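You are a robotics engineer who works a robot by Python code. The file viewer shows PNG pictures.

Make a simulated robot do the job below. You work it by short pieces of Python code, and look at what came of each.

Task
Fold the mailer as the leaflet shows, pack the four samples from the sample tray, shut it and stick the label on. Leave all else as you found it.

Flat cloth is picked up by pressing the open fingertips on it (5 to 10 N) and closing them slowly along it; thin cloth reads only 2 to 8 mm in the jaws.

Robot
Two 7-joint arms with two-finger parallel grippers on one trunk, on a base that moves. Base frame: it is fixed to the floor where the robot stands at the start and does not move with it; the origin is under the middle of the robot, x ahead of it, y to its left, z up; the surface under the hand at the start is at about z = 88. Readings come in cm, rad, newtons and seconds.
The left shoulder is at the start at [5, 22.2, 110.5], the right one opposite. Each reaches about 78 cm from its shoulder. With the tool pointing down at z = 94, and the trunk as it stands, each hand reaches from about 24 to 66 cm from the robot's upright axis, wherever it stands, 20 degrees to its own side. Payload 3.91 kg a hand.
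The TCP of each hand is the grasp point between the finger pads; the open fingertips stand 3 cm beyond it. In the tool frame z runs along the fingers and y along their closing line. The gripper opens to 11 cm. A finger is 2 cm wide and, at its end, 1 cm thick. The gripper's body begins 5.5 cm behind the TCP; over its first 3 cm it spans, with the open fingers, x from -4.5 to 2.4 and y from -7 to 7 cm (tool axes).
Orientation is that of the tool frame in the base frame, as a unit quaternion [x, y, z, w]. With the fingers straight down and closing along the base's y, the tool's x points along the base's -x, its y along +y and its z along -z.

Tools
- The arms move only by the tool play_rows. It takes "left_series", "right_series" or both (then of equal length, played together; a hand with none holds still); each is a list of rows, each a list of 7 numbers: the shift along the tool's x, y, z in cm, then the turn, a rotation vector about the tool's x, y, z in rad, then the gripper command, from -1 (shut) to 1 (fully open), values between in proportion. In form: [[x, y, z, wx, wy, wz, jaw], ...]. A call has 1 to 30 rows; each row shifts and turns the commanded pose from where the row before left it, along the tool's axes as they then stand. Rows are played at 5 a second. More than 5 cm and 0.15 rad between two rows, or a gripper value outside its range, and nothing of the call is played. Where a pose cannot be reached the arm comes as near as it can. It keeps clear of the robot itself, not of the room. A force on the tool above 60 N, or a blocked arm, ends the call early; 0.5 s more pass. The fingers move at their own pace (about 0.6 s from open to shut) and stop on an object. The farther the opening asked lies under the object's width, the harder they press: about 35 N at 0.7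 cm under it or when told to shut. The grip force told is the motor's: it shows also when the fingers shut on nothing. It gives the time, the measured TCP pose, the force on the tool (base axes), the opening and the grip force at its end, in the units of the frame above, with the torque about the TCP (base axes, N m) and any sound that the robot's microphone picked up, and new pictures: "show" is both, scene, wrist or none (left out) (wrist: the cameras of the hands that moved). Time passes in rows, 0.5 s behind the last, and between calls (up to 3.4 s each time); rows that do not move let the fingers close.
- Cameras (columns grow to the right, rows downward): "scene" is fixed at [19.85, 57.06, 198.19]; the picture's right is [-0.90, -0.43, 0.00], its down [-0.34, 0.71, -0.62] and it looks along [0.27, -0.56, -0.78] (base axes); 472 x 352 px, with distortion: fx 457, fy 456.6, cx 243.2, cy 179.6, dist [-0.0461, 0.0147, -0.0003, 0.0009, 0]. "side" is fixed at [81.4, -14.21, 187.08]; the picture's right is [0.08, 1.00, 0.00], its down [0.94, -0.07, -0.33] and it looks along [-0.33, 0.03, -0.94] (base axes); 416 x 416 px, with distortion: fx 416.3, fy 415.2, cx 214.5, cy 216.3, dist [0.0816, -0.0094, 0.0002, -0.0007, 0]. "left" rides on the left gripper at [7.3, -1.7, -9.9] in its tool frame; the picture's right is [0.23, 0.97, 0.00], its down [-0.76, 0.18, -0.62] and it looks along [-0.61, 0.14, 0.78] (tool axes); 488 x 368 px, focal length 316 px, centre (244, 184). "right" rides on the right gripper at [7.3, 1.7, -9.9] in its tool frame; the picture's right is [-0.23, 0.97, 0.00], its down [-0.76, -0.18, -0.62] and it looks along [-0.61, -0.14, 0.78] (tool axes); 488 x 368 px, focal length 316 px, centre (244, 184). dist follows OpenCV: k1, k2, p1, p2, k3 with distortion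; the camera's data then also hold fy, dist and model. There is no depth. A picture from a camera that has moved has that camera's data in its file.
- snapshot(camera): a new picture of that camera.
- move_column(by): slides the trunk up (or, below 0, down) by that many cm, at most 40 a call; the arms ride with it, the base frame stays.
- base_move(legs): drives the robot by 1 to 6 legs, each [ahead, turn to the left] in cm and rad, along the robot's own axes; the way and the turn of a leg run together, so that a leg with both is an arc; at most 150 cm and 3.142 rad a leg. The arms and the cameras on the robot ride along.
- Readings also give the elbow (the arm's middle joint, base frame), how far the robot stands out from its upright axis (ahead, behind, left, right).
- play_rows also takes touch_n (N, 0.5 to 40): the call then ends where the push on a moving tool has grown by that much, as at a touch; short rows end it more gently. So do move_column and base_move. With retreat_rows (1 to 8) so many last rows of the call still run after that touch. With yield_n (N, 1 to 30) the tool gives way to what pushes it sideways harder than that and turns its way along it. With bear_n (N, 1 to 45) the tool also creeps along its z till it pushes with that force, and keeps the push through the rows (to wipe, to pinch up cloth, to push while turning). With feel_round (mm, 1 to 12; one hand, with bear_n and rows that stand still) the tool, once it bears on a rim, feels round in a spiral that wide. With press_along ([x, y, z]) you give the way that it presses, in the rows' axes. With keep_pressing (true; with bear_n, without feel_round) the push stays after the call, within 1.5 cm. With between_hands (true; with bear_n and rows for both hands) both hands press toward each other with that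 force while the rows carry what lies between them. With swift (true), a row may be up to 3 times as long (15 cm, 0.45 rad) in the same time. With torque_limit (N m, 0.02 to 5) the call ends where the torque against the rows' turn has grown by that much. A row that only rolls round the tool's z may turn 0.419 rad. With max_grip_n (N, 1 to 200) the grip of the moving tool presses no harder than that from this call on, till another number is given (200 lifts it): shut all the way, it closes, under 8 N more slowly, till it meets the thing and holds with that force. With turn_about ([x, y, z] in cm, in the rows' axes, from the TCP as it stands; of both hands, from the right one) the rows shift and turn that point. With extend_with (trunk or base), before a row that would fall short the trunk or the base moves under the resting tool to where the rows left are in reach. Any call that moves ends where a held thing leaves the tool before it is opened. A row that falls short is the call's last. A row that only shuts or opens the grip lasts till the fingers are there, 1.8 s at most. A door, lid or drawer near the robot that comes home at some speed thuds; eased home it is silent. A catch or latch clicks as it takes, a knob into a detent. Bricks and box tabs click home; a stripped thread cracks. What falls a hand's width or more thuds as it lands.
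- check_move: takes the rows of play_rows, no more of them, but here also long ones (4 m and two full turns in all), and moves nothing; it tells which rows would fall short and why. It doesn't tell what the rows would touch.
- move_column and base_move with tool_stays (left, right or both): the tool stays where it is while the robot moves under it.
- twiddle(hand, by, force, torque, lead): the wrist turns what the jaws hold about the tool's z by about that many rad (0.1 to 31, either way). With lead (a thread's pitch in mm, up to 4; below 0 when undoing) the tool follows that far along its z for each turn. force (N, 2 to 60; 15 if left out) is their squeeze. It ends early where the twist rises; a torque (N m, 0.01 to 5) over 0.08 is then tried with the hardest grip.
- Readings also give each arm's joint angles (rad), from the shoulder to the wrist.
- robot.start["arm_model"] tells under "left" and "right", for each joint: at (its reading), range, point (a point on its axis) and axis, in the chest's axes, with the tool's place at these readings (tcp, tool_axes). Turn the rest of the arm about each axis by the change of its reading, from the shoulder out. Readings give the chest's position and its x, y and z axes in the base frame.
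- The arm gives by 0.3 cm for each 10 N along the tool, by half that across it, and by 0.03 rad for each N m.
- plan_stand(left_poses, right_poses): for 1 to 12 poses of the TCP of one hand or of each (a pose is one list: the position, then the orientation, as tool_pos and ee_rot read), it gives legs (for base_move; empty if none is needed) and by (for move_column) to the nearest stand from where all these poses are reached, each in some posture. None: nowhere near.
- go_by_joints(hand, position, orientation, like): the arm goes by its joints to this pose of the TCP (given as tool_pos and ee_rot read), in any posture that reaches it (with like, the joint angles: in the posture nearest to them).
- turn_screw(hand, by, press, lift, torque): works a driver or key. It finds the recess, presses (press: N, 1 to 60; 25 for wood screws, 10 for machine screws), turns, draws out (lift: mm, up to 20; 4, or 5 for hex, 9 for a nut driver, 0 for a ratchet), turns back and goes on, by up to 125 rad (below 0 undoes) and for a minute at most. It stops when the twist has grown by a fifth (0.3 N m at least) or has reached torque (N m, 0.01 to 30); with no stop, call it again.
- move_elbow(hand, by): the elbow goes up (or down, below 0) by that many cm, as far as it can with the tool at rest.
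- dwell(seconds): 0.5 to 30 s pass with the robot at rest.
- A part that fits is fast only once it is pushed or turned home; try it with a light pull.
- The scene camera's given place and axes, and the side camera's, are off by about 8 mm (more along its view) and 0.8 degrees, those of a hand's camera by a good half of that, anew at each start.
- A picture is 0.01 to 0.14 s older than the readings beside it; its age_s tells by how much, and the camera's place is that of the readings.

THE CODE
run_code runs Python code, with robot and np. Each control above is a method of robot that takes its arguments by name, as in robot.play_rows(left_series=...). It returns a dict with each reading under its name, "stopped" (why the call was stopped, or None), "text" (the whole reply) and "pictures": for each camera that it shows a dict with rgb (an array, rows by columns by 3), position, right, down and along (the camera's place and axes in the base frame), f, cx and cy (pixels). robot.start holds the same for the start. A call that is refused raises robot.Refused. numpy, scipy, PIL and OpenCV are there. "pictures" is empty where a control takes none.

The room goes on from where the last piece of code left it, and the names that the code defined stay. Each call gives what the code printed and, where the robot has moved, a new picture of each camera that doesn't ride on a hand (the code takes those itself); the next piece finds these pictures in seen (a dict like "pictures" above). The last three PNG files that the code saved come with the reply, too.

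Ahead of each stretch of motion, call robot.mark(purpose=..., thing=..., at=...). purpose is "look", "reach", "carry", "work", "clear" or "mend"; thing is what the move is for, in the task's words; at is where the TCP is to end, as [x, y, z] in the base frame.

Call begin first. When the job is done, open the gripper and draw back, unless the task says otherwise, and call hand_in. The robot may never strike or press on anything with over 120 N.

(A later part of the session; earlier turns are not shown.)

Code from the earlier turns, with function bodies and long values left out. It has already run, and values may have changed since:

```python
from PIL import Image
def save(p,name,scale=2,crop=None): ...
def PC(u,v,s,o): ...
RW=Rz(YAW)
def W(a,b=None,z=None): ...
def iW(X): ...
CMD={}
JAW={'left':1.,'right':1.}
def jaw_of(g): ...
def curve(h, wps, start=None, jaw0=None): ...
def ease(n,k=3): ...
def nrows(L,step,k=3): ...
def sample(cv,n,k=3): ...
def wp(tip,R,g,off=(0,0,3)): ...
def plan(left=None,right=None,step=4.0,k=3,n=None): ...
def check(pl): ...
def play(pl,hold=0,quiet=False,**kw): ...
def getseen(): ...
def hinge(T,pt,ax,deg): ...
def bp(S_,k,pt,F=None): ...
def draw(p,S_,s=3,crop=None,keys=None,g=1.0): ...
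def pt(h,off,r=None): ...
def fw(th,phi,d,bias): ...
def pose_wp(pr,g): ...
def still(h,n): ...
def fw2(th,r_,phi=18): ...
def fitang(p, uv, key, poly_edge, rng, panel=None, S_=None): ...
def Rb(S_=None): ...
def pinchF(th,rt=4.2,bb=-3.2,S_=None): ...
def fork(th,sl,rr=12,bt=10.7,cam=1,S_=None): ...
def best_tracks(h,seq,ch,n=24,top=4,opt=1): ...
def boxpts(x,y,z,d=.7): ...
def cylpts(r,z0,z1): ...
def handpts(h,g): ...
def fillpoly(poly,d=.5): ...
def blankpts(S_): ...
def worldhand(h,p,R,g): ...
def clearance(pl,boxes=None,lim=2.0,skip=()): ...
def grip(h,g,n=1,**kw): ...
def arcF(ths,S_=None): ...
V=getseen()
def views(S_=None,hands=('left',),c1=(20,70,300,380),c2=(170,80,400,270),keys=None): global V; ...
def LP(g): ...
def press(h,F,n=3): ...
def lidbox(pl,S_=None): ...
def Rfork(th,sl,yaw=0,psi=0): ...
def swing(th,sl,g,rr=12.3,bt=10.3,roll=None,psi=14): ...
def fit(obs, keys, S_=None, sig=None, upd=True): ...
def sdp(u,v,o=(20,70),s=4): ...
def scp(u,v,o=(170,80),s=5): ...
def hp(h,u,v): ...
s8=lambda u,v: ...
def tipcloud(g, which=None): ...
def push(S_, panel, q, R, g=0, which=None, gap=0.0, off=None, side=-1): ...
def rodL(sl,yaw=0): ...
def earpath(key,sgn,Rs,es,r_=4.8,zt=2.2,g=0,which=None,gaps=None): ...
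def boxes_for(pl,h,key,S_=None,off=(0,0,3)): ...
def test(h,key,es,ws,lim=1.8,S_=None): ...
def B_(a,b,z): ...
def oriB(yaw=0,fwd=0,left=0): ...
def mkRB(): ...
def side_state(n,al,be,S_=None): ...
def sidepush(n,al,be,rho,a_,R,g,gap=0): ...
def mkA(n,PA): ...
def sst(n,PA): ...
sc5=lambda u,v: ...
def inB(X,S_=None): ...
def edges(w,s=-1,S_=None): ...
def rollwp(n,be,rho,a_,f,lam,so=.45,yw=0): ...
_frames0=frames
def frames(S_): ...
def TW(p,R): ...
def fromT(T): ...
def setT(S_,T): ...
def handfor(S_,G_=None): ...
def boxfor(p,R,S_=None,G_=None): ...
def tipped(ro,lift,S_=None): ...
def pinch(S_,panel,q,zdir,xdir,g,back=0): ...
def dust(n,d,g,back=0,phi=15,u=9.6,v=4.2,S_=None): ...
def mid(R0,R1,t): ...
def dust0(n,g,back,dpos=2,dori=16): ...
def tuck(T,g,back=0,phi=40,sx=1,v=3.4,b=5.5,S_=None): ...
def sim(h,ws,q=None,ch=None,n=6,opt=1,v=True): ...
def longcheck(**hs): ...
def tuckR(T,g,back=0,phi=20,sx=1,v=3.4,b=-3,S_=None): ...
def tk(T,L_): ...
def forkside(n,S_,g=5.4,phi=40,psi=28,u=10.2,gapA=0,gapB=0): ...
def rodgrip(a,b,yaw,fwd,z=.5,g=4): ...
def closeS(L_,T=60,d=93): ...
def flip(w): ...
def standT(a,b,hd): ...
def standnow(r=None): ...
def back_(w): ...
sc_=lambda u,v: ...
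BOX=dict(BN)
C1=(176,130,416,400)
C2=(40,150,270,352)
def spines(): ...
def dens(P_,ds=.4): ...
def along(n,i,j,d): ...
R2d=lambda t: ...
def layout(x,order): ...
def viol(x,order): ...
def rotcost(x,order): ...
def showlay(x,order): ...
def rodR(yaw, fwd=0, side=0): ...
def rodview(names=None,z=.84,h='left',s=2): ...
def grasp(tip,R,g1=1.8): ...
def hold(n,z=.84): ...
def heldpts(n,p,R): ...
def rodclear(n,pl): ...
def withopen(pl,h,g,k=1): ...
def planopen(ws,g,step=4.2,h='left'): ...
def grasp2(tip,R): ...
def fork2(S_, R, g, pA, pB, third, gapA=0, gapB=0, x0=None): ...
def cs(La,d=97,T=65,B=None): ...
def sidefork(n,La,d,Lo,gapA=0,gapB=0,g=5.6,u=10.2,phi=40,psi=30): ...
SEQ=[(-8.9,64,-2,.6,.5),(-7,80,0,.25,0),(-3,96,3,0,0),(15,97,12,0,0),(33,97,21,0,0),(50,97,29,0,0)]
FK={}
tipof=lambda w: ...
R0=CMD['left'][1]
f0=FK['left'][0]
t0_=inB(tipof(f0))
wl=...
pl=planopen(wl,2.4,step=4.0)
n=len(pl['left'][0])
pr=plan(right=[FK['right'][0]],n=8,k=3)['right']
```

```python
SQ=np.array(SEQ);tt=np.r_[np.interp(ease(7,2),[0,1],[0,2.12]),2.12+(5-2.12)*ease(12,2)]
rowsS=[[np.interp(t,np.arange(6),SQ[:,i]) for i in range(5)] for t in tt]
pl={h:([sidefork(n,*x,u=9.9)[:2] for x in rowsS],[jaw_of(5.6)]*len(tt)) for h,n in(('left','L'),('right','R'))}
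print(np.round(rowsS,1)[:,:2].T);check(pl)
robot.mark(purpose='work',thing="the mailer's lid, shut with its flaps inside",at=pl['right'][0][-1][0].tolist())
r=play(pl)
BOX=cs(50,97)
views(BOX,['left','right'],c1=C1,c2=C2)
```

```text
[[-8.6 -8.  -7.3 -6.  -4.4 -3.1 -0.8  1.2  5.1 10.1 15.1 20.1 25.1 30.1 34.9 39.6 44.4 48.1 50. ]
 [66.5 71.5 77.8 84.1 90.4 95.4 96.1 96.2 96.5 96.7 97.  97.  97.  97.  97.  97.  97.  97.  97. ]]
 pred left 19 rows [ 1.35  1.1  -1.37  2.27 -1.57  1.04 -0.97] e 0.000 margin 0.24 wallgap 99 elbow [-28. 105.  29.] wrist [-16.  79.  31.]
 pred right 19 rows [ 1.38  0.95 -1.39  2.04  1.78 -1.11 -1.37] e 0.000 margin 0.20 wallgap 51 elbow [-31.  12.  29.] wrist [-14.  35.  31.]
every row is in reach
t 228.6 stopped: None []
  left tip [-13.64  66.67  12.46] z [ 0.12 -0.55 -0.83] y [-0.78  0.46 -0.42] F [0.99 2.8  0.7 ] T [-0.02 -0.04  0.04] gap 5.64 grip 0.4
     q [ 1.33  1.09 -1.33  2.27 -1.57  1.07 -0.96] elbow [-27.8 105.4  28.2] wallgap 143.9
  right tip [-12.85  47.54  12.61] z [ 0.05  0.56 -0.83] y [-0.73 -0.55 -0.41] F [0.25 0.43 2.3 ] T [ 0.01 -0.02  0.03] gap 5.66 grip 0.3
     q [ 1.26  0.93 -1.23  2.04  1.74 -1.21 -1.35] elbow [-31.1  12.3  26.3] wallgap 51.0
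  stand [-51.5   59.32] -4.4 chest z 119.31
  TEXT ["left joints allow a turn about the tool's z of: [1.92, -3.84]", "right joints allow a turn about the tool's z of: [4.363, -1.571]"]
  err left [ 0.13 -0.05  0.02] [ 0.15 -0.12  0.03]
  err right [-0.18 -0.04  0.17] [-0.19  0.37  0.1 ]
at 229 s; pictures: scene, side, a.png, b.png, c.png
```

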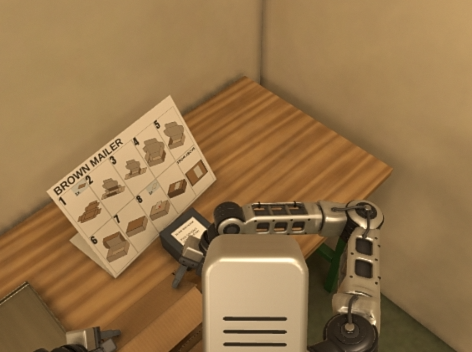

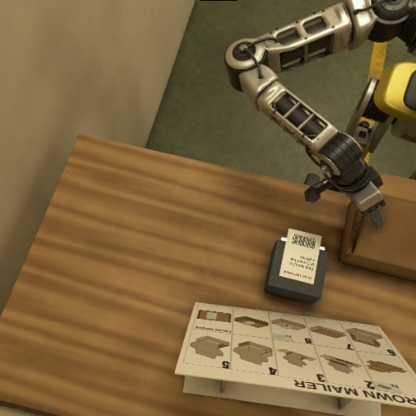

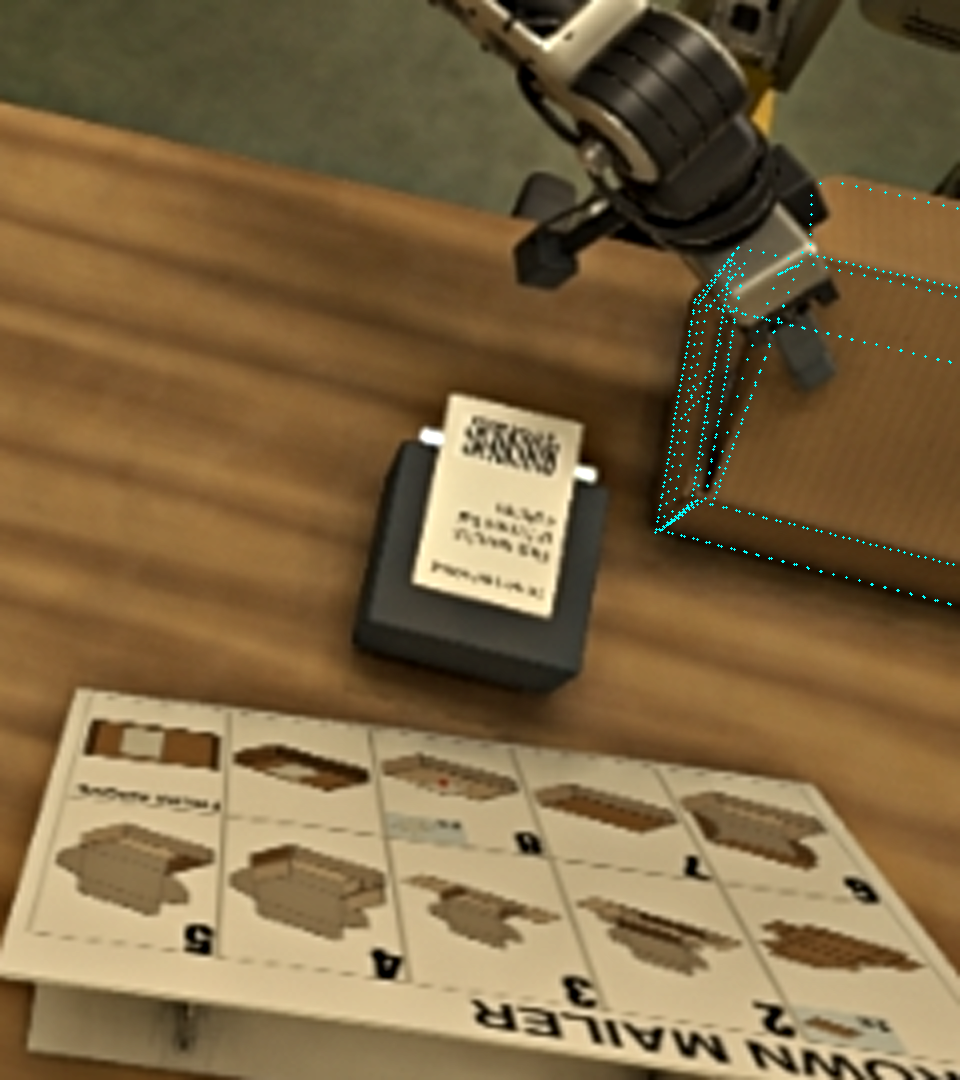

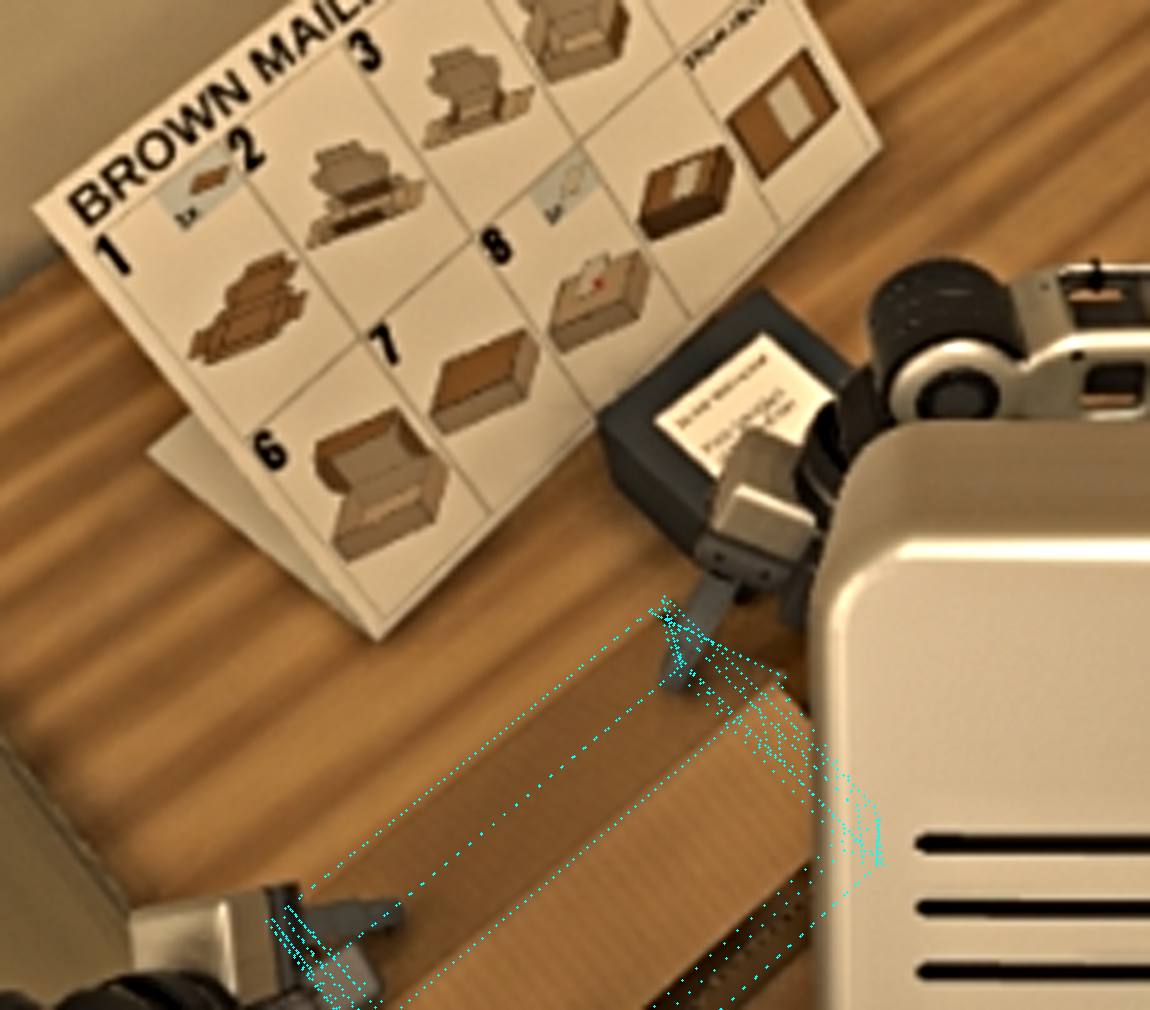

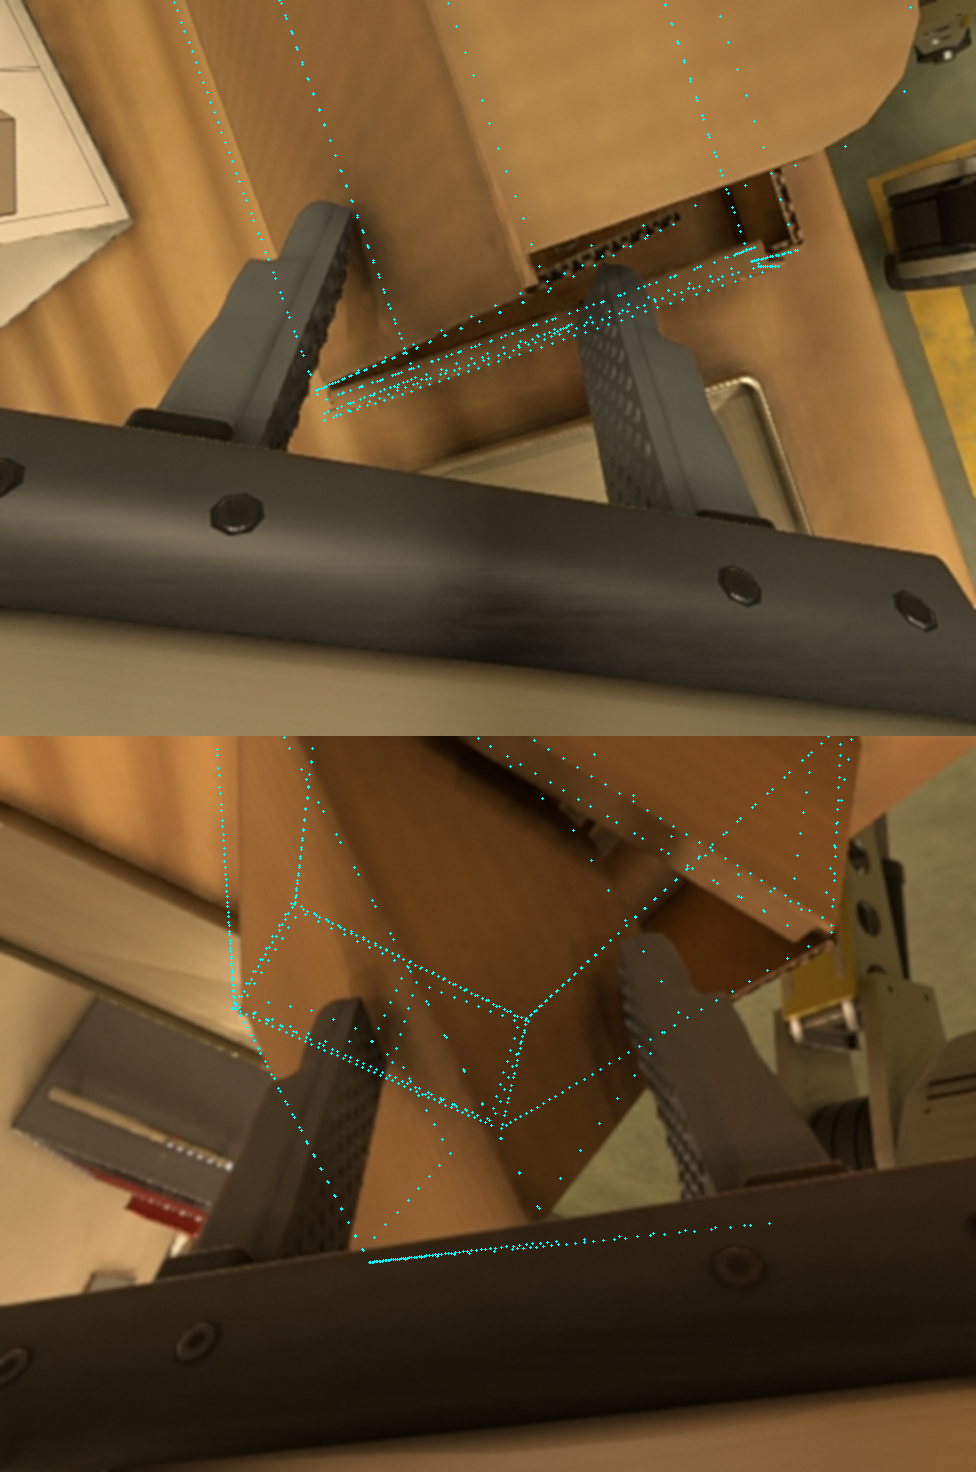

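```python
sc_=lambda u,v: scp(u,v,(40,150));sd_=lambda u,v:(V['side'],PC(u,v,4,(176,130)))
O=[hp('left',442,10)+('L',[(29.9,0),(29.9,10)]),hp('left',522,250)+('L',[(29.9,0),(29.9,10)]),hp('left',192,20)+('L',[(14.9,0),(14.9,10)]),hp('left',270,240)+('L',[(14.9,0),(14.9,10)]),
   hp('left',919,15)+('T',[(36.7,0),(36.7,8)]),hp('left',700,185)+('T',[(29.9,10.3),(35,10.1)]),hp('left',783,195)+('F',[(-14.85,0),(-14.85,11)]),
   hp('right',790,970)+('F',[(-14.85,0),(-14.85,-11)]),hp('right',833,934)+('sR',(-7.75,-19.2)),
   sc_(730,932)+('T',[(36.7,-8),(36.7,8)]),sc_(600,836)+('L',[(29.9,-8),(29.9,8)]),sd_(900,190)+('T',[(36.7,-8),(36.7,8)]),sd_(900,275)+('L',[(29.9,-8),(29.9,8)]),sd_(657,532)+('base',(7.75,-11.9))]
fit(O,['a','b','yaw','B','L','T','F'],sig=dict(a=.15,b=.15,yaw=.3,B=1.5,L=3,T=5,F=3))
print('La',BOX['B']+BOX['L']-90)
BB=BOX['B']
def cs(La,d=97,T=None,B=None):
    B=BB if B is None else B
    return dict(BOX,B=B,L=La+90-B,dL=d,dR=d,T=BOX['T'] if T is None else T)
def frontfork(La,T,pitch,dB=3.8,gapA=0,gapB=0,b=-1.5,g=None):
    R=rodR(BOX['yaw']+90,0,-pitch);S_=cs(La,92,T);gg=g or 5.5
    for _ in range(1 if g else 8):
        w=fork2(S_,R,gg,'L','T',(1,b),gapA,gapB)
        if not g: gg+=(dB-(fork2.info[1][0]-29.9))*.9
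    return w
FS=[(55,BOX['T'],-2),(56.5,85,8),(58.5,104,17),(64,104,21),(71,102,24)]
for x in FS:
    w=frontfork(*x);S_=cs(x[0],92,x[1]);print(x,fork2.info,'g %.2f'%((w[2]+1)*5.5),'tuck edge',inB(bp(S_,'T',(36.7,0,-.15))).round(2),'wall top',inB(bp(S_,'F',(-14.85,0,.15))).round(2),end='');clearance({'right':([w[:2]],[w[2]])},S_,lim=1.5)
sim('right',[frontfork(*x) for x in FS]);
```

```text
fit {'a': -12.13, 'b': 57.01, 'yaw': 2.87, 'B': 91.16, 'L': 46.78, 'T': 67.19, 'F': 83.7} res [-0.3  0.3 -0.5 -0.3  0.1 -1.7  0.6  1.7  0.7 -5.5  0.3 -0.6 -0.1  1.4 -1.8 -1.4]
La 47.94
(55, 67.19, -2) (array([26. , -0.5]), array([33.7, -0.5])) g 6.58 tuck edge [-10.72   0.    12.71] wall top [-8.2   0.    7.52] clearance<1.5: {'right/fingers/L': (0.3, 0), 'right/fingers/T': (0.3, 0)}
(56.5, 85, 8) (array([26. , -0.5]), array([33.7, -0.5])) g 5.86 tuck edge [-9.46  0.   10.65] wall top [-8.2   0.    7.52] clearance<1.5: {'right/fingers/L': (0.3, 0), 'right/fingers/T': (0.3, 0)}
(58.5, 104, 17) (array([25.6, -0.5]), array([33.7, -2.5])) g 5.23 tuck edge [-7.58 -0.    9.  ] wall top [-8.2   0.    7.52] clearance<1.5: {'right/fingers/L': (0.4, 0), 'right/fingers/T': (0.3, 0)}
(64, 104, 21) (array([25.5, -0.5]), array([33.7, -0.5])) g 5.32 tuck edge [-7.64  0.    7.55] wall top [-8.2   0.    7.52] clearance<1.5: {'right/fingers/L': (0.3, 0), 'right/fingers/T': (0.3, 0)}
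(71, 102, 24) (array([25.1, -0.5]), array([33.7, -1.5])) g 5.68 tuck edge [-7.76  0.    5.75] wall top [-8.2   0.    7.52] clearance<1.5: {'right/fingers/F': (0.8, 0), 'right/fingers/L': (0.3, 0), 'right/fingers/T': (0.3, 0)}
     [ 1.79  0.33 -1.63  1.9   1.8  -1.52 -0.14] e 0.000 m 0.49 elb [-21.  27.  37.] wr [-16.  55.  36.]
     [ 1.92  0.33 -1.76  2.04  1.69 -1.35 -0.01] e 0.000 m 0.47 elb [-21.  27.  41.] wr [-20.  55.  35.]
     [ 1.91  0.32 -1.78  2.15  1.49 -1.35  0.14] e 0.000 m 0.36 elb [-21.  27.  40.] wr [-23.  55.  34.]
     [ 1.9   0.31 -1.82  2.21  1.37 -1.34  0.24] e 0.000 m 0.30 elb [-21.  27.  40.] wr [-24.  55.  32.]
     [ 1.84  0.29 -1.84  2.25  1.24 -1.37  0.32] e 0.000 m 0.26 elb [-20.  28.  39.] wr [-26.  55.  30.]
at 229 s; pictures: none, as the robot has not moved
```

```python
pl={}
for h,n in(('left','L'),('right','R')):
    ws=[sidefork(n,La,d,Lo,-.2,gb,u=9.9) for La,d,Lo,gb in[(50,97,30,0),(53,97,31,0),(55,96,32,0),(55.5,92,32,.1),(55.5,89,32,.3)]]
    pl[h]=([w[:2] for w in ws],[jaw_of(5.6)]*5);print(h,fork2.info,[np.linalg.norm(a[0]-b[0]).round(2) for a,b in zip([CMD[h]]+ws,ws)])
S55=cs(55.5,90);w0=ws[-1];f0=frontfork(55.5,67,-2,gapA=.3,gapB=.3);print(fork2.info,(f0[2]+1)*5.5)
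up=lambda w,d,g: (w[0]+RW@np.array(d,float),w[1],jaw_of(g))
wr=[wp(tipof(w0)+[.2,-1.6,3],mid(w0[1],f0[1],.1),6.2),wp(B_(-2.5,-8.5,18.5),mid(w0[1],f0[1],.6),7),up(f0,(0,-1.5,3),7.2),f0]
cv=curve('right',wr,start=w0[:2]);ps,js=sample(cv,nrows(cv[3][-1],3.6),3)
pl['right']=(pl['right'][0]+list(ps),pl['right'][1]+list(js));n=len(pl['right'][0]);pl['left']=(pl['left'][0]+[pl['left'][0][-1]]*(n-5),[jaw_of(5.6)]*n)
for i in range(4,n): print(i,end='');clearance({h:(pl[h][0][i:i+1],pl[h][1][i:i+1]) for h in pl},S55,lim=2.5,skip=[('left','fingers')])
check(pl)
```

```text
left (array([24.6,  8.4]), array([26.5, 15.2])) [np.float64(0.54), np.float64(0.55), np.float64(0.38), np.float64(0.43), np.float64(0.44)]
right (array([24.6, -8.4]), array([ 26.5, -15.2])) [np.float64(0.69), np.float64(0.55), np.float64(0.38), np.float64(0.43), np.float64(0.44)]
(array([25.9, -0.5]), array([33.7, -0.5])) 6.939999999999987
4 clearance<2.5: {'right/fingers/L': (0.1, 0), 'right/fingers/eFR': (2.3, 0), 'right/fingers/sR': (2.2, 0), 'right/fingers/p1R': (2.2, 0), 'right/fingers/p2R': (2.5, 0), 'right/fingers/dR': (0.6, 0)}
5 clearance<2.5: {'right/fingers/L': (1.1, 0), 'right/fingers/dR': (1.3, 0)}
6 clearance<2.5: {'right/fingers/dR': (2.1, 0)}
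7 clearance<2.5: {'right/fingers/L': (1.6, 0), 'right/fingers/T': (2.0, 0), 'right/fingers/dR': (1.7, 0)}
8 clearance<2.5: {'right/fingers/L': (1.1, 0), 'right/fingers/T': (1.3, 0), 'right/fingers/dR': (1.7, 0)}
9 clearance<2.5: {'right/fingers/L': (1.6, 0), 'right/fingers/T': (1.7, 0), 'right/fingers/dR': (2.1, 0)}
10 clearance<2.5: {'right/fingers/L': (2.0, 0), 'right/fingers/T': (2.0, 0)}
11 clearance<2.5: {}
12 clearance<2.5: {}
13 clearance<2.5: {}
14 clearance<2.5: {'right/fingers/L': (1.3, 0), 'right/fingers/T': (1.3, 0)}
15 clearance<2.5: {'right/fingers/L': (0.5, 0), 'right/fingers/T': (0.6, 0)}
 pred left 16 rows [ 1.3   1.15 -1.34  2.34 -1.65  1.02 -0.97] e 0.000 margin 0.18 wallgap 99 elbow [-29. 106.  28.] wrist [-18.  79.  29.]
 pred right 16 rows [ 1.91  0.32 -1.75  1.9   1.89 -1.41 -0.17] e 0.000 margin 0.40 wallgap 50 elbow [-21.  27.  41.] wrist [-16.  55.  36.]
every row is in reach
at 229 s; pictures: scene, side
```

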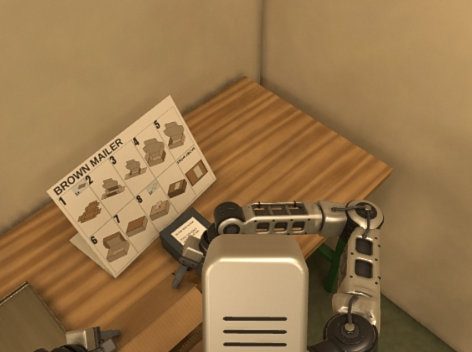

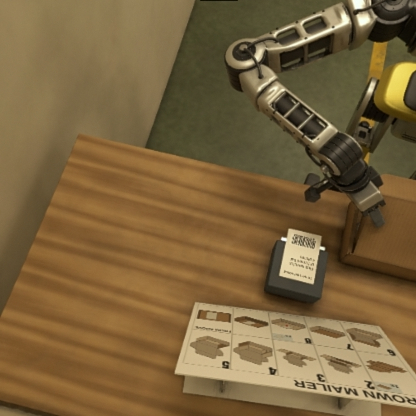

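```python
import inspect
print(len(pl['left'][0]))
f0=frontfork(55.5,67,-2,gapA=.3,gapB=.3)
robot.mark(purpose='work',thing='mailer lid and tuck flap',at=[float(x) for x in f0[0]])
r=play(pl)
BOX=cs(55.5,90)
views(BOX,['left','right'],c1=C1,c2=C2)
```

```text
16
t 232.3 stopped: None []
  left tip [-14.6   67.18  11.4 ] z [ 0.16 -0.55 -0.82] y [-0.76  0.46 -0.46] F [ 2.12 -0.41  1.4 ] T [-0.01 -0.04  0.03] gap 5.64 grip 0.3
     q [ 1.28  1.14 -1.35  2.34 -1.66  1.01 -0.97] elbow [-29.2 106.   28.3] wallgap 144.5
  right tip [-17.04  55.39  14.33] z [-0.04 -0.01 -1.  ] y [-1.   -0.05  0.04] F [-0.68  0.58  0.1 ] T [-0.06  0.01  0.05] gap 6.97 grip 0.2
     q [ 1.61  0.32 -1.45  1.9   1.69 -1.7  -0.1 ] elbow [-19.8  26.9  32.9] wallgap 64.9
  stand [-51.5   59.32] -4.4 chest z 119.61
  TEXT ["left joints allow a turn about the tool's z of: [1.92, -3.84]", "right joints allow a turn about the tool's z of: [3.142, -2.793]"]
  err left [ 0.05 -0.2  -0.02] [-0.31  0.04  0.06]
  err right [-0.08  0.14 -0.  ] [-0.34  0.31  0.  ]
at 232 s; pictures: scene, side, a.png, b.png, c.png
```

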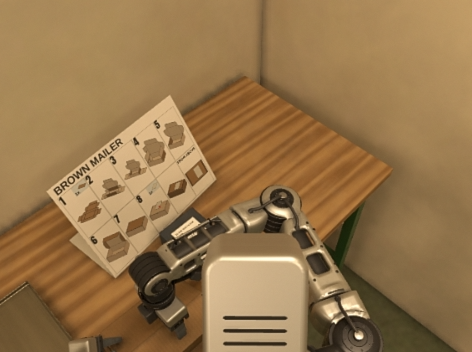

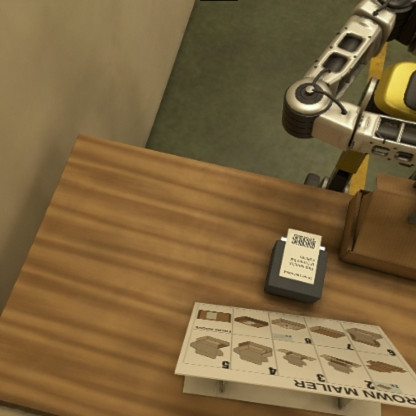

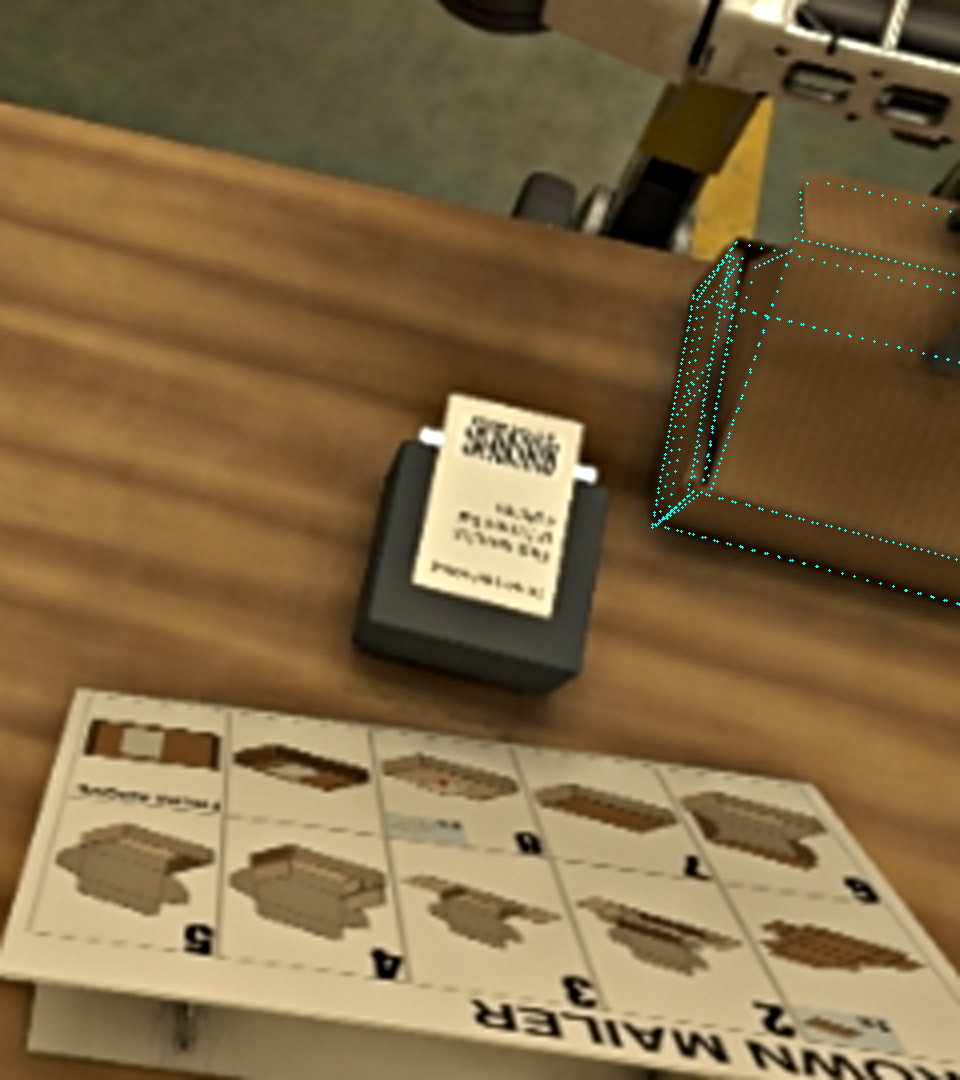

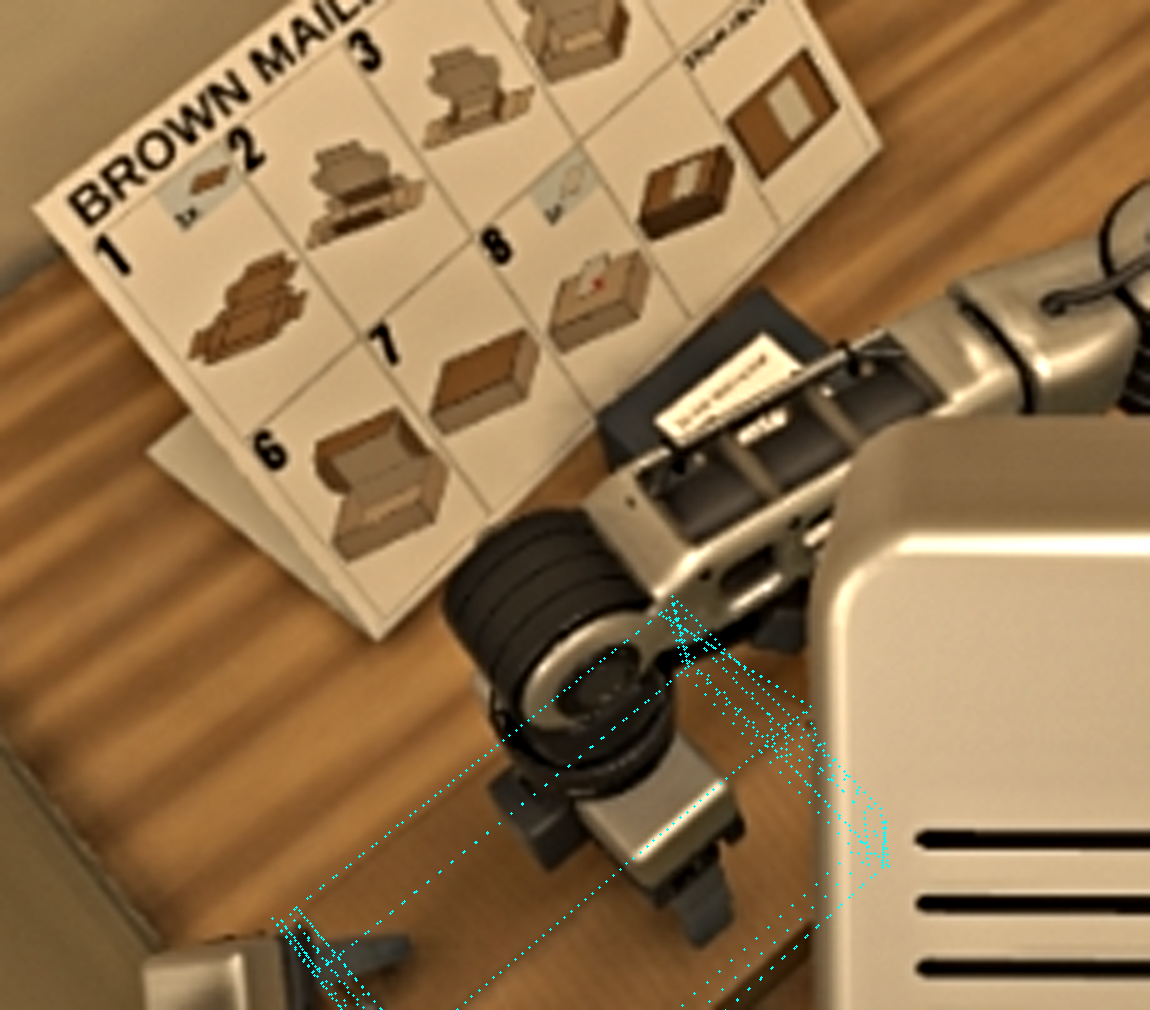

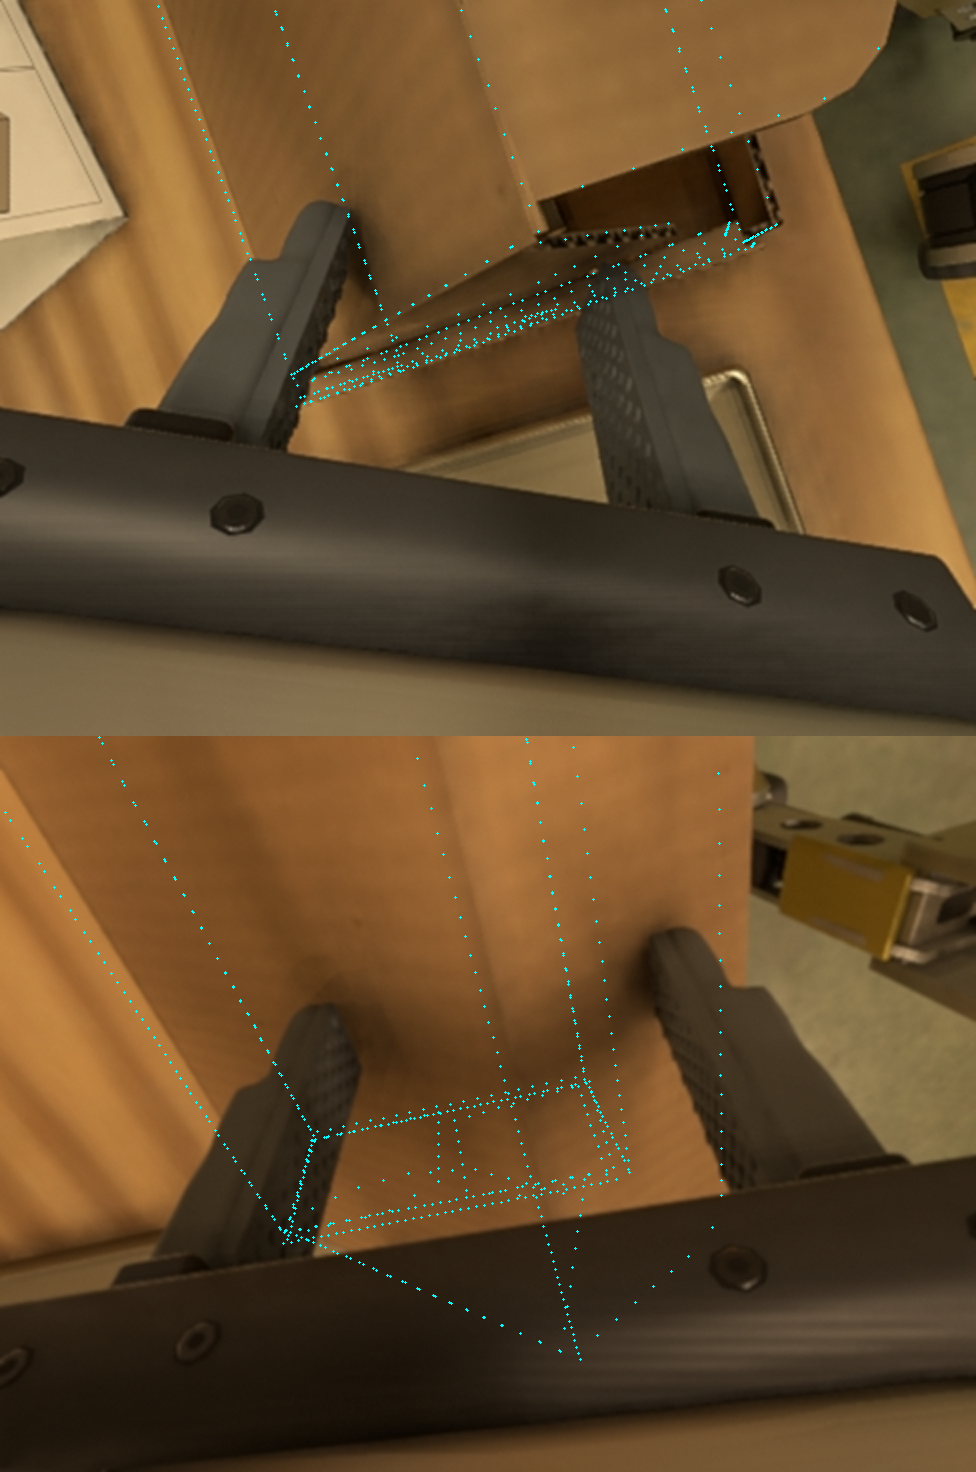

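```python
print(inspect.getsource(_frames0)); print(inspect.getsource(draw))
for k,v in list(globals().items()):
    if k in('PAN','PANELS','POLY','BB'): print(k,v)
for La,T in[(55.5,67),(56.5,85),(58.5,106),(61,106),(64,106),(71,102),(80,98),(90,90)]:
    S_=cs(La,90,T);print(La,T,inB(W(bp(S_,'T',(29.9,0)))) if False else '', (bp(S_,'T',(29.9,0))).round(2),(bp(S_,'T',(36.7,0))).round(2))
print(bp(BOX,'F',(-14.85,0)))
save(np.vstack([np.array(Image.fromarray(V[h]['rgb']).resize((976,736),Image.LANCZOS)) for h in('left','right')]),'c.png',1)
```

```text
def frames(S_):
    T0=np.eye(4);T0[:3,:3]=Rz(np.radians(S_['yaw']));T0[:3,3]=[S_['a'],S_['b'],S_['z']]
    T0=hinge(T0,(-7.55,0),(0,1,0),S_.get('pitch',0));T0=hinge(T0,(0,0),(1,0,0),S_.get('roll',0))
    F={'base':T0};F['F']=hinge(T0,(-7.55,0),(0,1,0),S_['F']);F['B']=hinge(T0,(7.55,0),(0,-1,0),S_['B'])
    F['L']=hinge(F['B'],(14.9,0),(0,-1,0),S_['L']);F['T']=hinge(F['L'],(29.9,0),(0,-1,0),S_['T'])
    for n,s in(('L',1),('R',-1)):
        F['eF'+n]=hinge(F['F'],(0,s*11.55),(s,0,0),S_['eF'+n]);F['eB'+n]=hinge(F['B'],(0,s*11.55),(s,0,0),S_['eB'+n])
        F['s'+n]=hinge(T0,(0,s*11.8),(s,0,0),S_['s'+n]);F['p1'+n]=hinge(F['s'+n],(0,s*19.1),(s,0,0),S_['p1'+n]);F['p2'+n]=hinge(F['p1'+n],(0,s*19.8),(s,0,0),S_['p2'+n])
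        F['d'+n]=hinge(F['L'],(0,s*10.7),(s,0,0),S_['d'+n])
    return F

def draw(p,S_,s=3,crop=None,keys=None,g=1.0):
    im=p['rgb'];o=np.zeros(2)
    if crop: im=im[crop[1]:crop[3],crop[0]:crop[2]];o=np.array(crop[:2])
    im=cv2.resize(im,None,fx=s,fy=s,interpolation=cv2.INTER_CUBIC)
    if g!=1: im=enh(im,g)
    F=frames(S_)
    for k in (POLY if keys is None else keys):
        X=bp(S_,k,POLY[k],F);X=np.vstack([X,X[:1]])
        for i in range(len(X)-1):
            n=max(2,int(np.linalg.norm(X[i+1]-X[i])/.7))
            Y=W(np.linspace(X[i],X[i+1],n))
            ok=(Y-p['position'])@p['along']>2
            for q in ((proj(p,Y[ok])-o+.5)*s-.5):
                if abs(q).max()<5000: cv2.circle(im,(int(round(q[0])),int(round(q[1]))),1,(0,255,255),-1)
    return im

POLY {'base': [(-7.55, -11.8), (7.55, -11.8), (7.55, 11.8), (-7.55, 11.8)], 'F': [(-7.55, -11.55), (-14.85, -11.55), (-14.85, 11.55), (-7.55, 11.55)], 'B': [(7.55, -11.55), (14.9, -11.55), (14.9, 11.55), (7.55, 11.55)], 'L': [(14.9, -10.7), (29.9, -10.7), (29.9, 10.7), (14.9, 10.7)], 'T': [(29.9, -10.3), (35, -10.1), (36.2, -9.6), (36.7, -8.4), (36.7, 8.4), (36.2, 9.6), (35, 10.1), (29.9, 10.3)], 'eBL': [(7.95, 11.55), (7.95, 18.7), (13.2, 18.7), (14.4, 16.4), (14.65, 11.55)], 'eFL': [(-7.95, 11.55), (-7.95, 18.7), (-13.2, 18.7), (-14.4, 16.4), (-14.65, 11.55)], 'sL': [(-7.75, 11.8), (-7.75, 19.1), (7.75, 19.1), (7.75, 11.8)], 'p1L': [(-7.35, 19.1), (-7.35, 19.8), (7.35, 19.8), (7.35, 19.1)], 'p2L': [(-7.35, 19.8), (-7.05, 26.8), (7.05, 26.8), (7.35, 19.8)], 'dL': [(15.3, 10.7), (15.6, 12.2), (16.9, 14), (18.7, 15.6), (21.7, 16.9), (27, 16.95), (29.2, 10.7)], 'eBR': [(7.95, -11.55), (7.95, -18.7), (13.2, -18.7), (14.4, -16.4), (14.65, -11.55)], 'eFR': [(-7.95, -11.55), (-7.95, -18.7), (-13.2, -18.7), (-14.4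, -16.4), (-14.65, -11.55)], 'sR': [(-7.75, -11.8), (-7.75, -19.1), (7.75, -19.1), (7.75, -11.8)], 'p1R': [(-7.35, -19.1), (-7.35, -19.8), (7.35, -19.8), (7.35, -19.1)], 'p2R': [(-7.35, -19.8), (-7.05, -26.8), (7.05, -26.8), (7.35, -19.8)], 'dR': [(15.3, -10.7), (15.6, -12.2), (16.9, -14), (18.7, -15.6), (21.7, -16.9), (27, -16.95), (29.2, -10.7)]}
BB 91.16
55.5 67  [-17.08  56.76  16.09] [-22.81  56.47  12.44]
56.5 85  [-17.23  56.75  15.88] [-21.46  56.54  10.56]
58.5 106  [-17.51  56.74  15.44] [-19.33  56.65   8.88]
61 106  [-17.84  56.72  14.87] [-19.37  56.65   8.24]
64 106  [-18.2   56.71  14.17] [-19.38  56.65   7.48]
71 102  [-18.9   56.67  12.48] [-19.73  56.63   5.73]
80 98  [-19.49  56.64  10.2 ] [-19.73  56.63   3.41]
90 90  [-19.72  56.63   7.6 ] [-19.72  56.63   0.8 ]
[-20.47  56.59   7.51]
at 232 s; pictures: c.png
```

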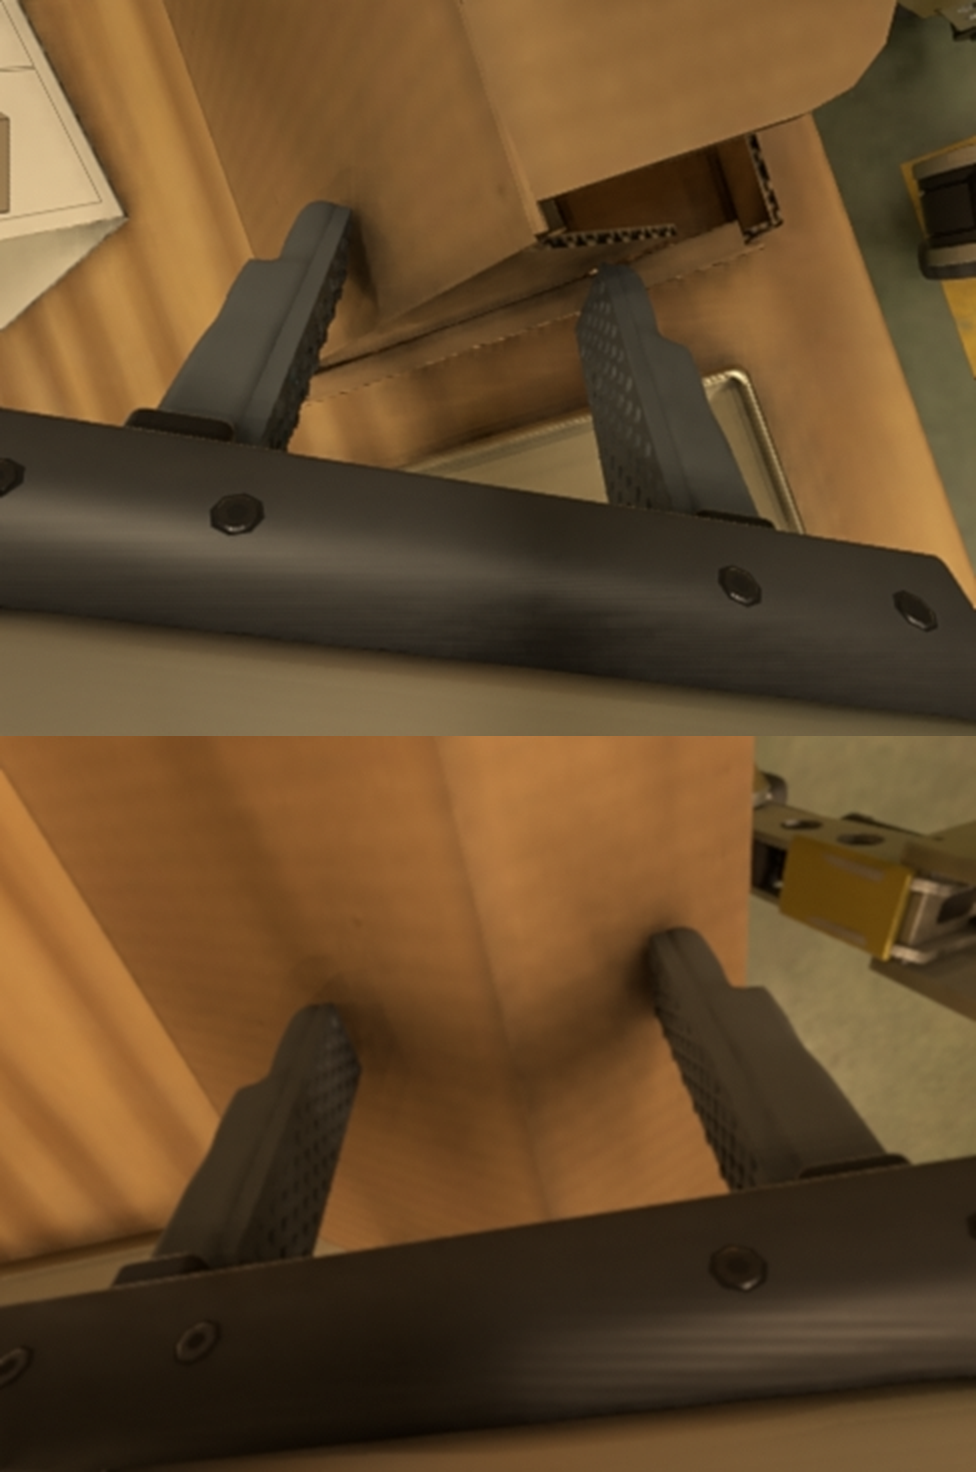

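```python
cre=[(29.9,-10),(29.9,10)];te=[(36.7,-8),(36.7,8)]
def hq(h,u,v): return V[h],(np.array([u,v])+.5)/2-.5
obs=[(*hq('left',459,0),'L',cre),(*hq('left',530,215),'L',cre),(*hq('left',893,5),'T',te),(*hq('left',885,42),'T',te),
 (*hq('right',437,2),'L',cre),(*hq('right',500,284),'L',cre),(*hq('right',545,474),'L',cre),(*hq('right',753,5),'T',te),(*hq('right',747,240),'T',te),
 (*hq('left',752,135),'F',[(-14.85,-10),(-14.85,10)]),(*hq('left',775,220),'F',[(-14.85,-10),(-14.85,10)]),
 (*hq('left',160,0),'L',[(14.9,-10),(14.9,10)]),(*hq('left',250,255),'L',[(14.9,-10),(14.9,10)]),(*hq('right',2,35),'L',[(14.9,-10),(14.9,10)]),(*hq('right',220,385),'L',[(14.9,-10),(14.9,10)])]
o=fit(obs,['a','yaw','B','L','T','F'],upd=False)
S_=dict(BOX,**o);print(S_['B']+S_['L']-90,bp(S_,'T',(29.9,0)).round(2),bp(S_,'T',(36.7,0)).round(2),bp(S_,'F',(-14.85,0)).round(2))
```

```text
 fit {'a': -10.67, 'yaw': 0.93, 'B': 103.9, 'L': 41.74, 'T': 64.83, 'F': 68.34} res [-0.1 -2.1  0.3  9.1  2.4  0.9 -1.3 -5.2 -7.4 -0.4  0.4  2.9  0.5 -0.9 -3. ]
55.640000000000015 [-17.27  56.9   15.85] [-23.13  56.81  12.4 ] [-20.91  56.84   7.03]
at 232 s; pictures: none, as the robot has not moved
```

```python
seq=[(56,74,1.5),(56.5,85,8),(57.5,96,13),(58.5,106,17)]
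ws=[]
for La,T,pi in seq:
    w=frontfork(La,T,pi,gapA=-.1,gapB=-.15);ws.append(w);print(La,T,tipof(w).round(2),round((w[2]+1)*5.5,2),fork2.info)
pl=plan(right=ws,n=8,k=2)
print([round((j+1)*5.5,2) for j in pl['right'][1]])
check(pl)
bx=[cs(55.5+3*(i+1)/8,90,67+39*(i+1)/8) for i in range(8)]
clearance(pl,bx,1.0)
```

```text
56 74 [-16.81  55.27  13.65] 6.31 (array([25.8, -0.5]), array([33.7, -0.5]))
56.5 85 [-16.66  55.28  13.31] 5.77 (array([25.9, -0.5]), array([33.7, -0.5]))
57.5 96 [-16.37  55.3   12.84] 5.41 (array([25.7, -0.5]), array([33.7, -0.5]))
58.5 106 [-16.09  55.31  12.49] 4.96 (array([25.6, -0.5]), array([33.7, -0.5]))
[np.float64(6.73), np.float64(6.3), np.float64(6.06), np.float64(5.81), np.float64(5.59), np.float64(5.36), np.float64(5.09), np.float64(4.96)]
 pred right 8 rows [ 1.9   0.32 -1.8   2.15  1.48 -1.34  0.14] e 0.000 margin 0.36 wallgap 64 elbow [-21.  27.  41.] wrist [-23.  55.  34.]
every row is in reach
 clearance<1.0: {'left/fingers/L': (0.2, 0), 'left/fingers/dL': (0.5, 5), 'right/fingers/L': (0.2, 1), 'right/fingers/T': (0.3, 7)}
at 232 s; pictures: scene, side
```

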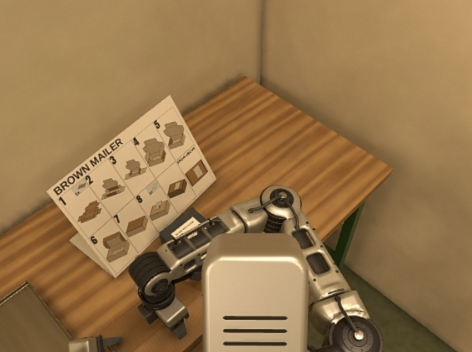

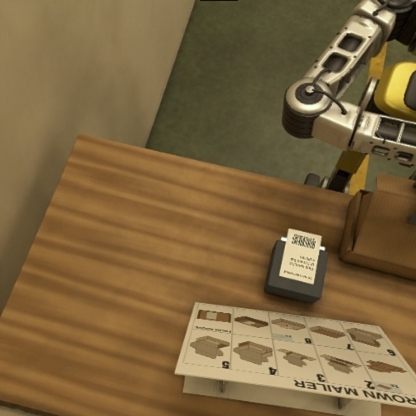

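```python
pl=plan(right=ws,n=6,k=1)
print([round(float((j+1)*5.5),2) for j in pl['right'][1]])
robot.mark(purpose='work',thing='mailer tuck flap',at=[float(x) for x in ws[-1][0]])
r=play(pl)
BOX=cs(58.5,90,106)
views(BOX,['left','right'],c1=C1,c2=C2,keys=['F','L','T','B'])
```

```text
[6.51, 6.11, 5.81, 5.55, 5.23, 4.96]
t 234.0 stopped: None []
  right tip [-16.31  55.39  12.68] z [ 0.29  0.01 -0.96] y [-0.96 -0.05 -0.29] F [-1.82  0.21  2.4 ] T [0.05 0.12 0.  ] gap 4.87 grip 1.0
     q [ 1.63  0.34 -1.55  2.15  1.35 -1.61  0.1 ] elbow [-19.8  26.3  33.4] wallgap 64.3
  stand [-51.5   59.32] -4.4 chest z 119.7
  TEXT ["right joints allow a turn about the tool's z of: [2.967, -3.142]"]
  err right [-0.22  0.08  0.19] [-0.02  0.15 -0.04]
at 234 s; pictures: scene, side, a.png, b.png, c.png
```

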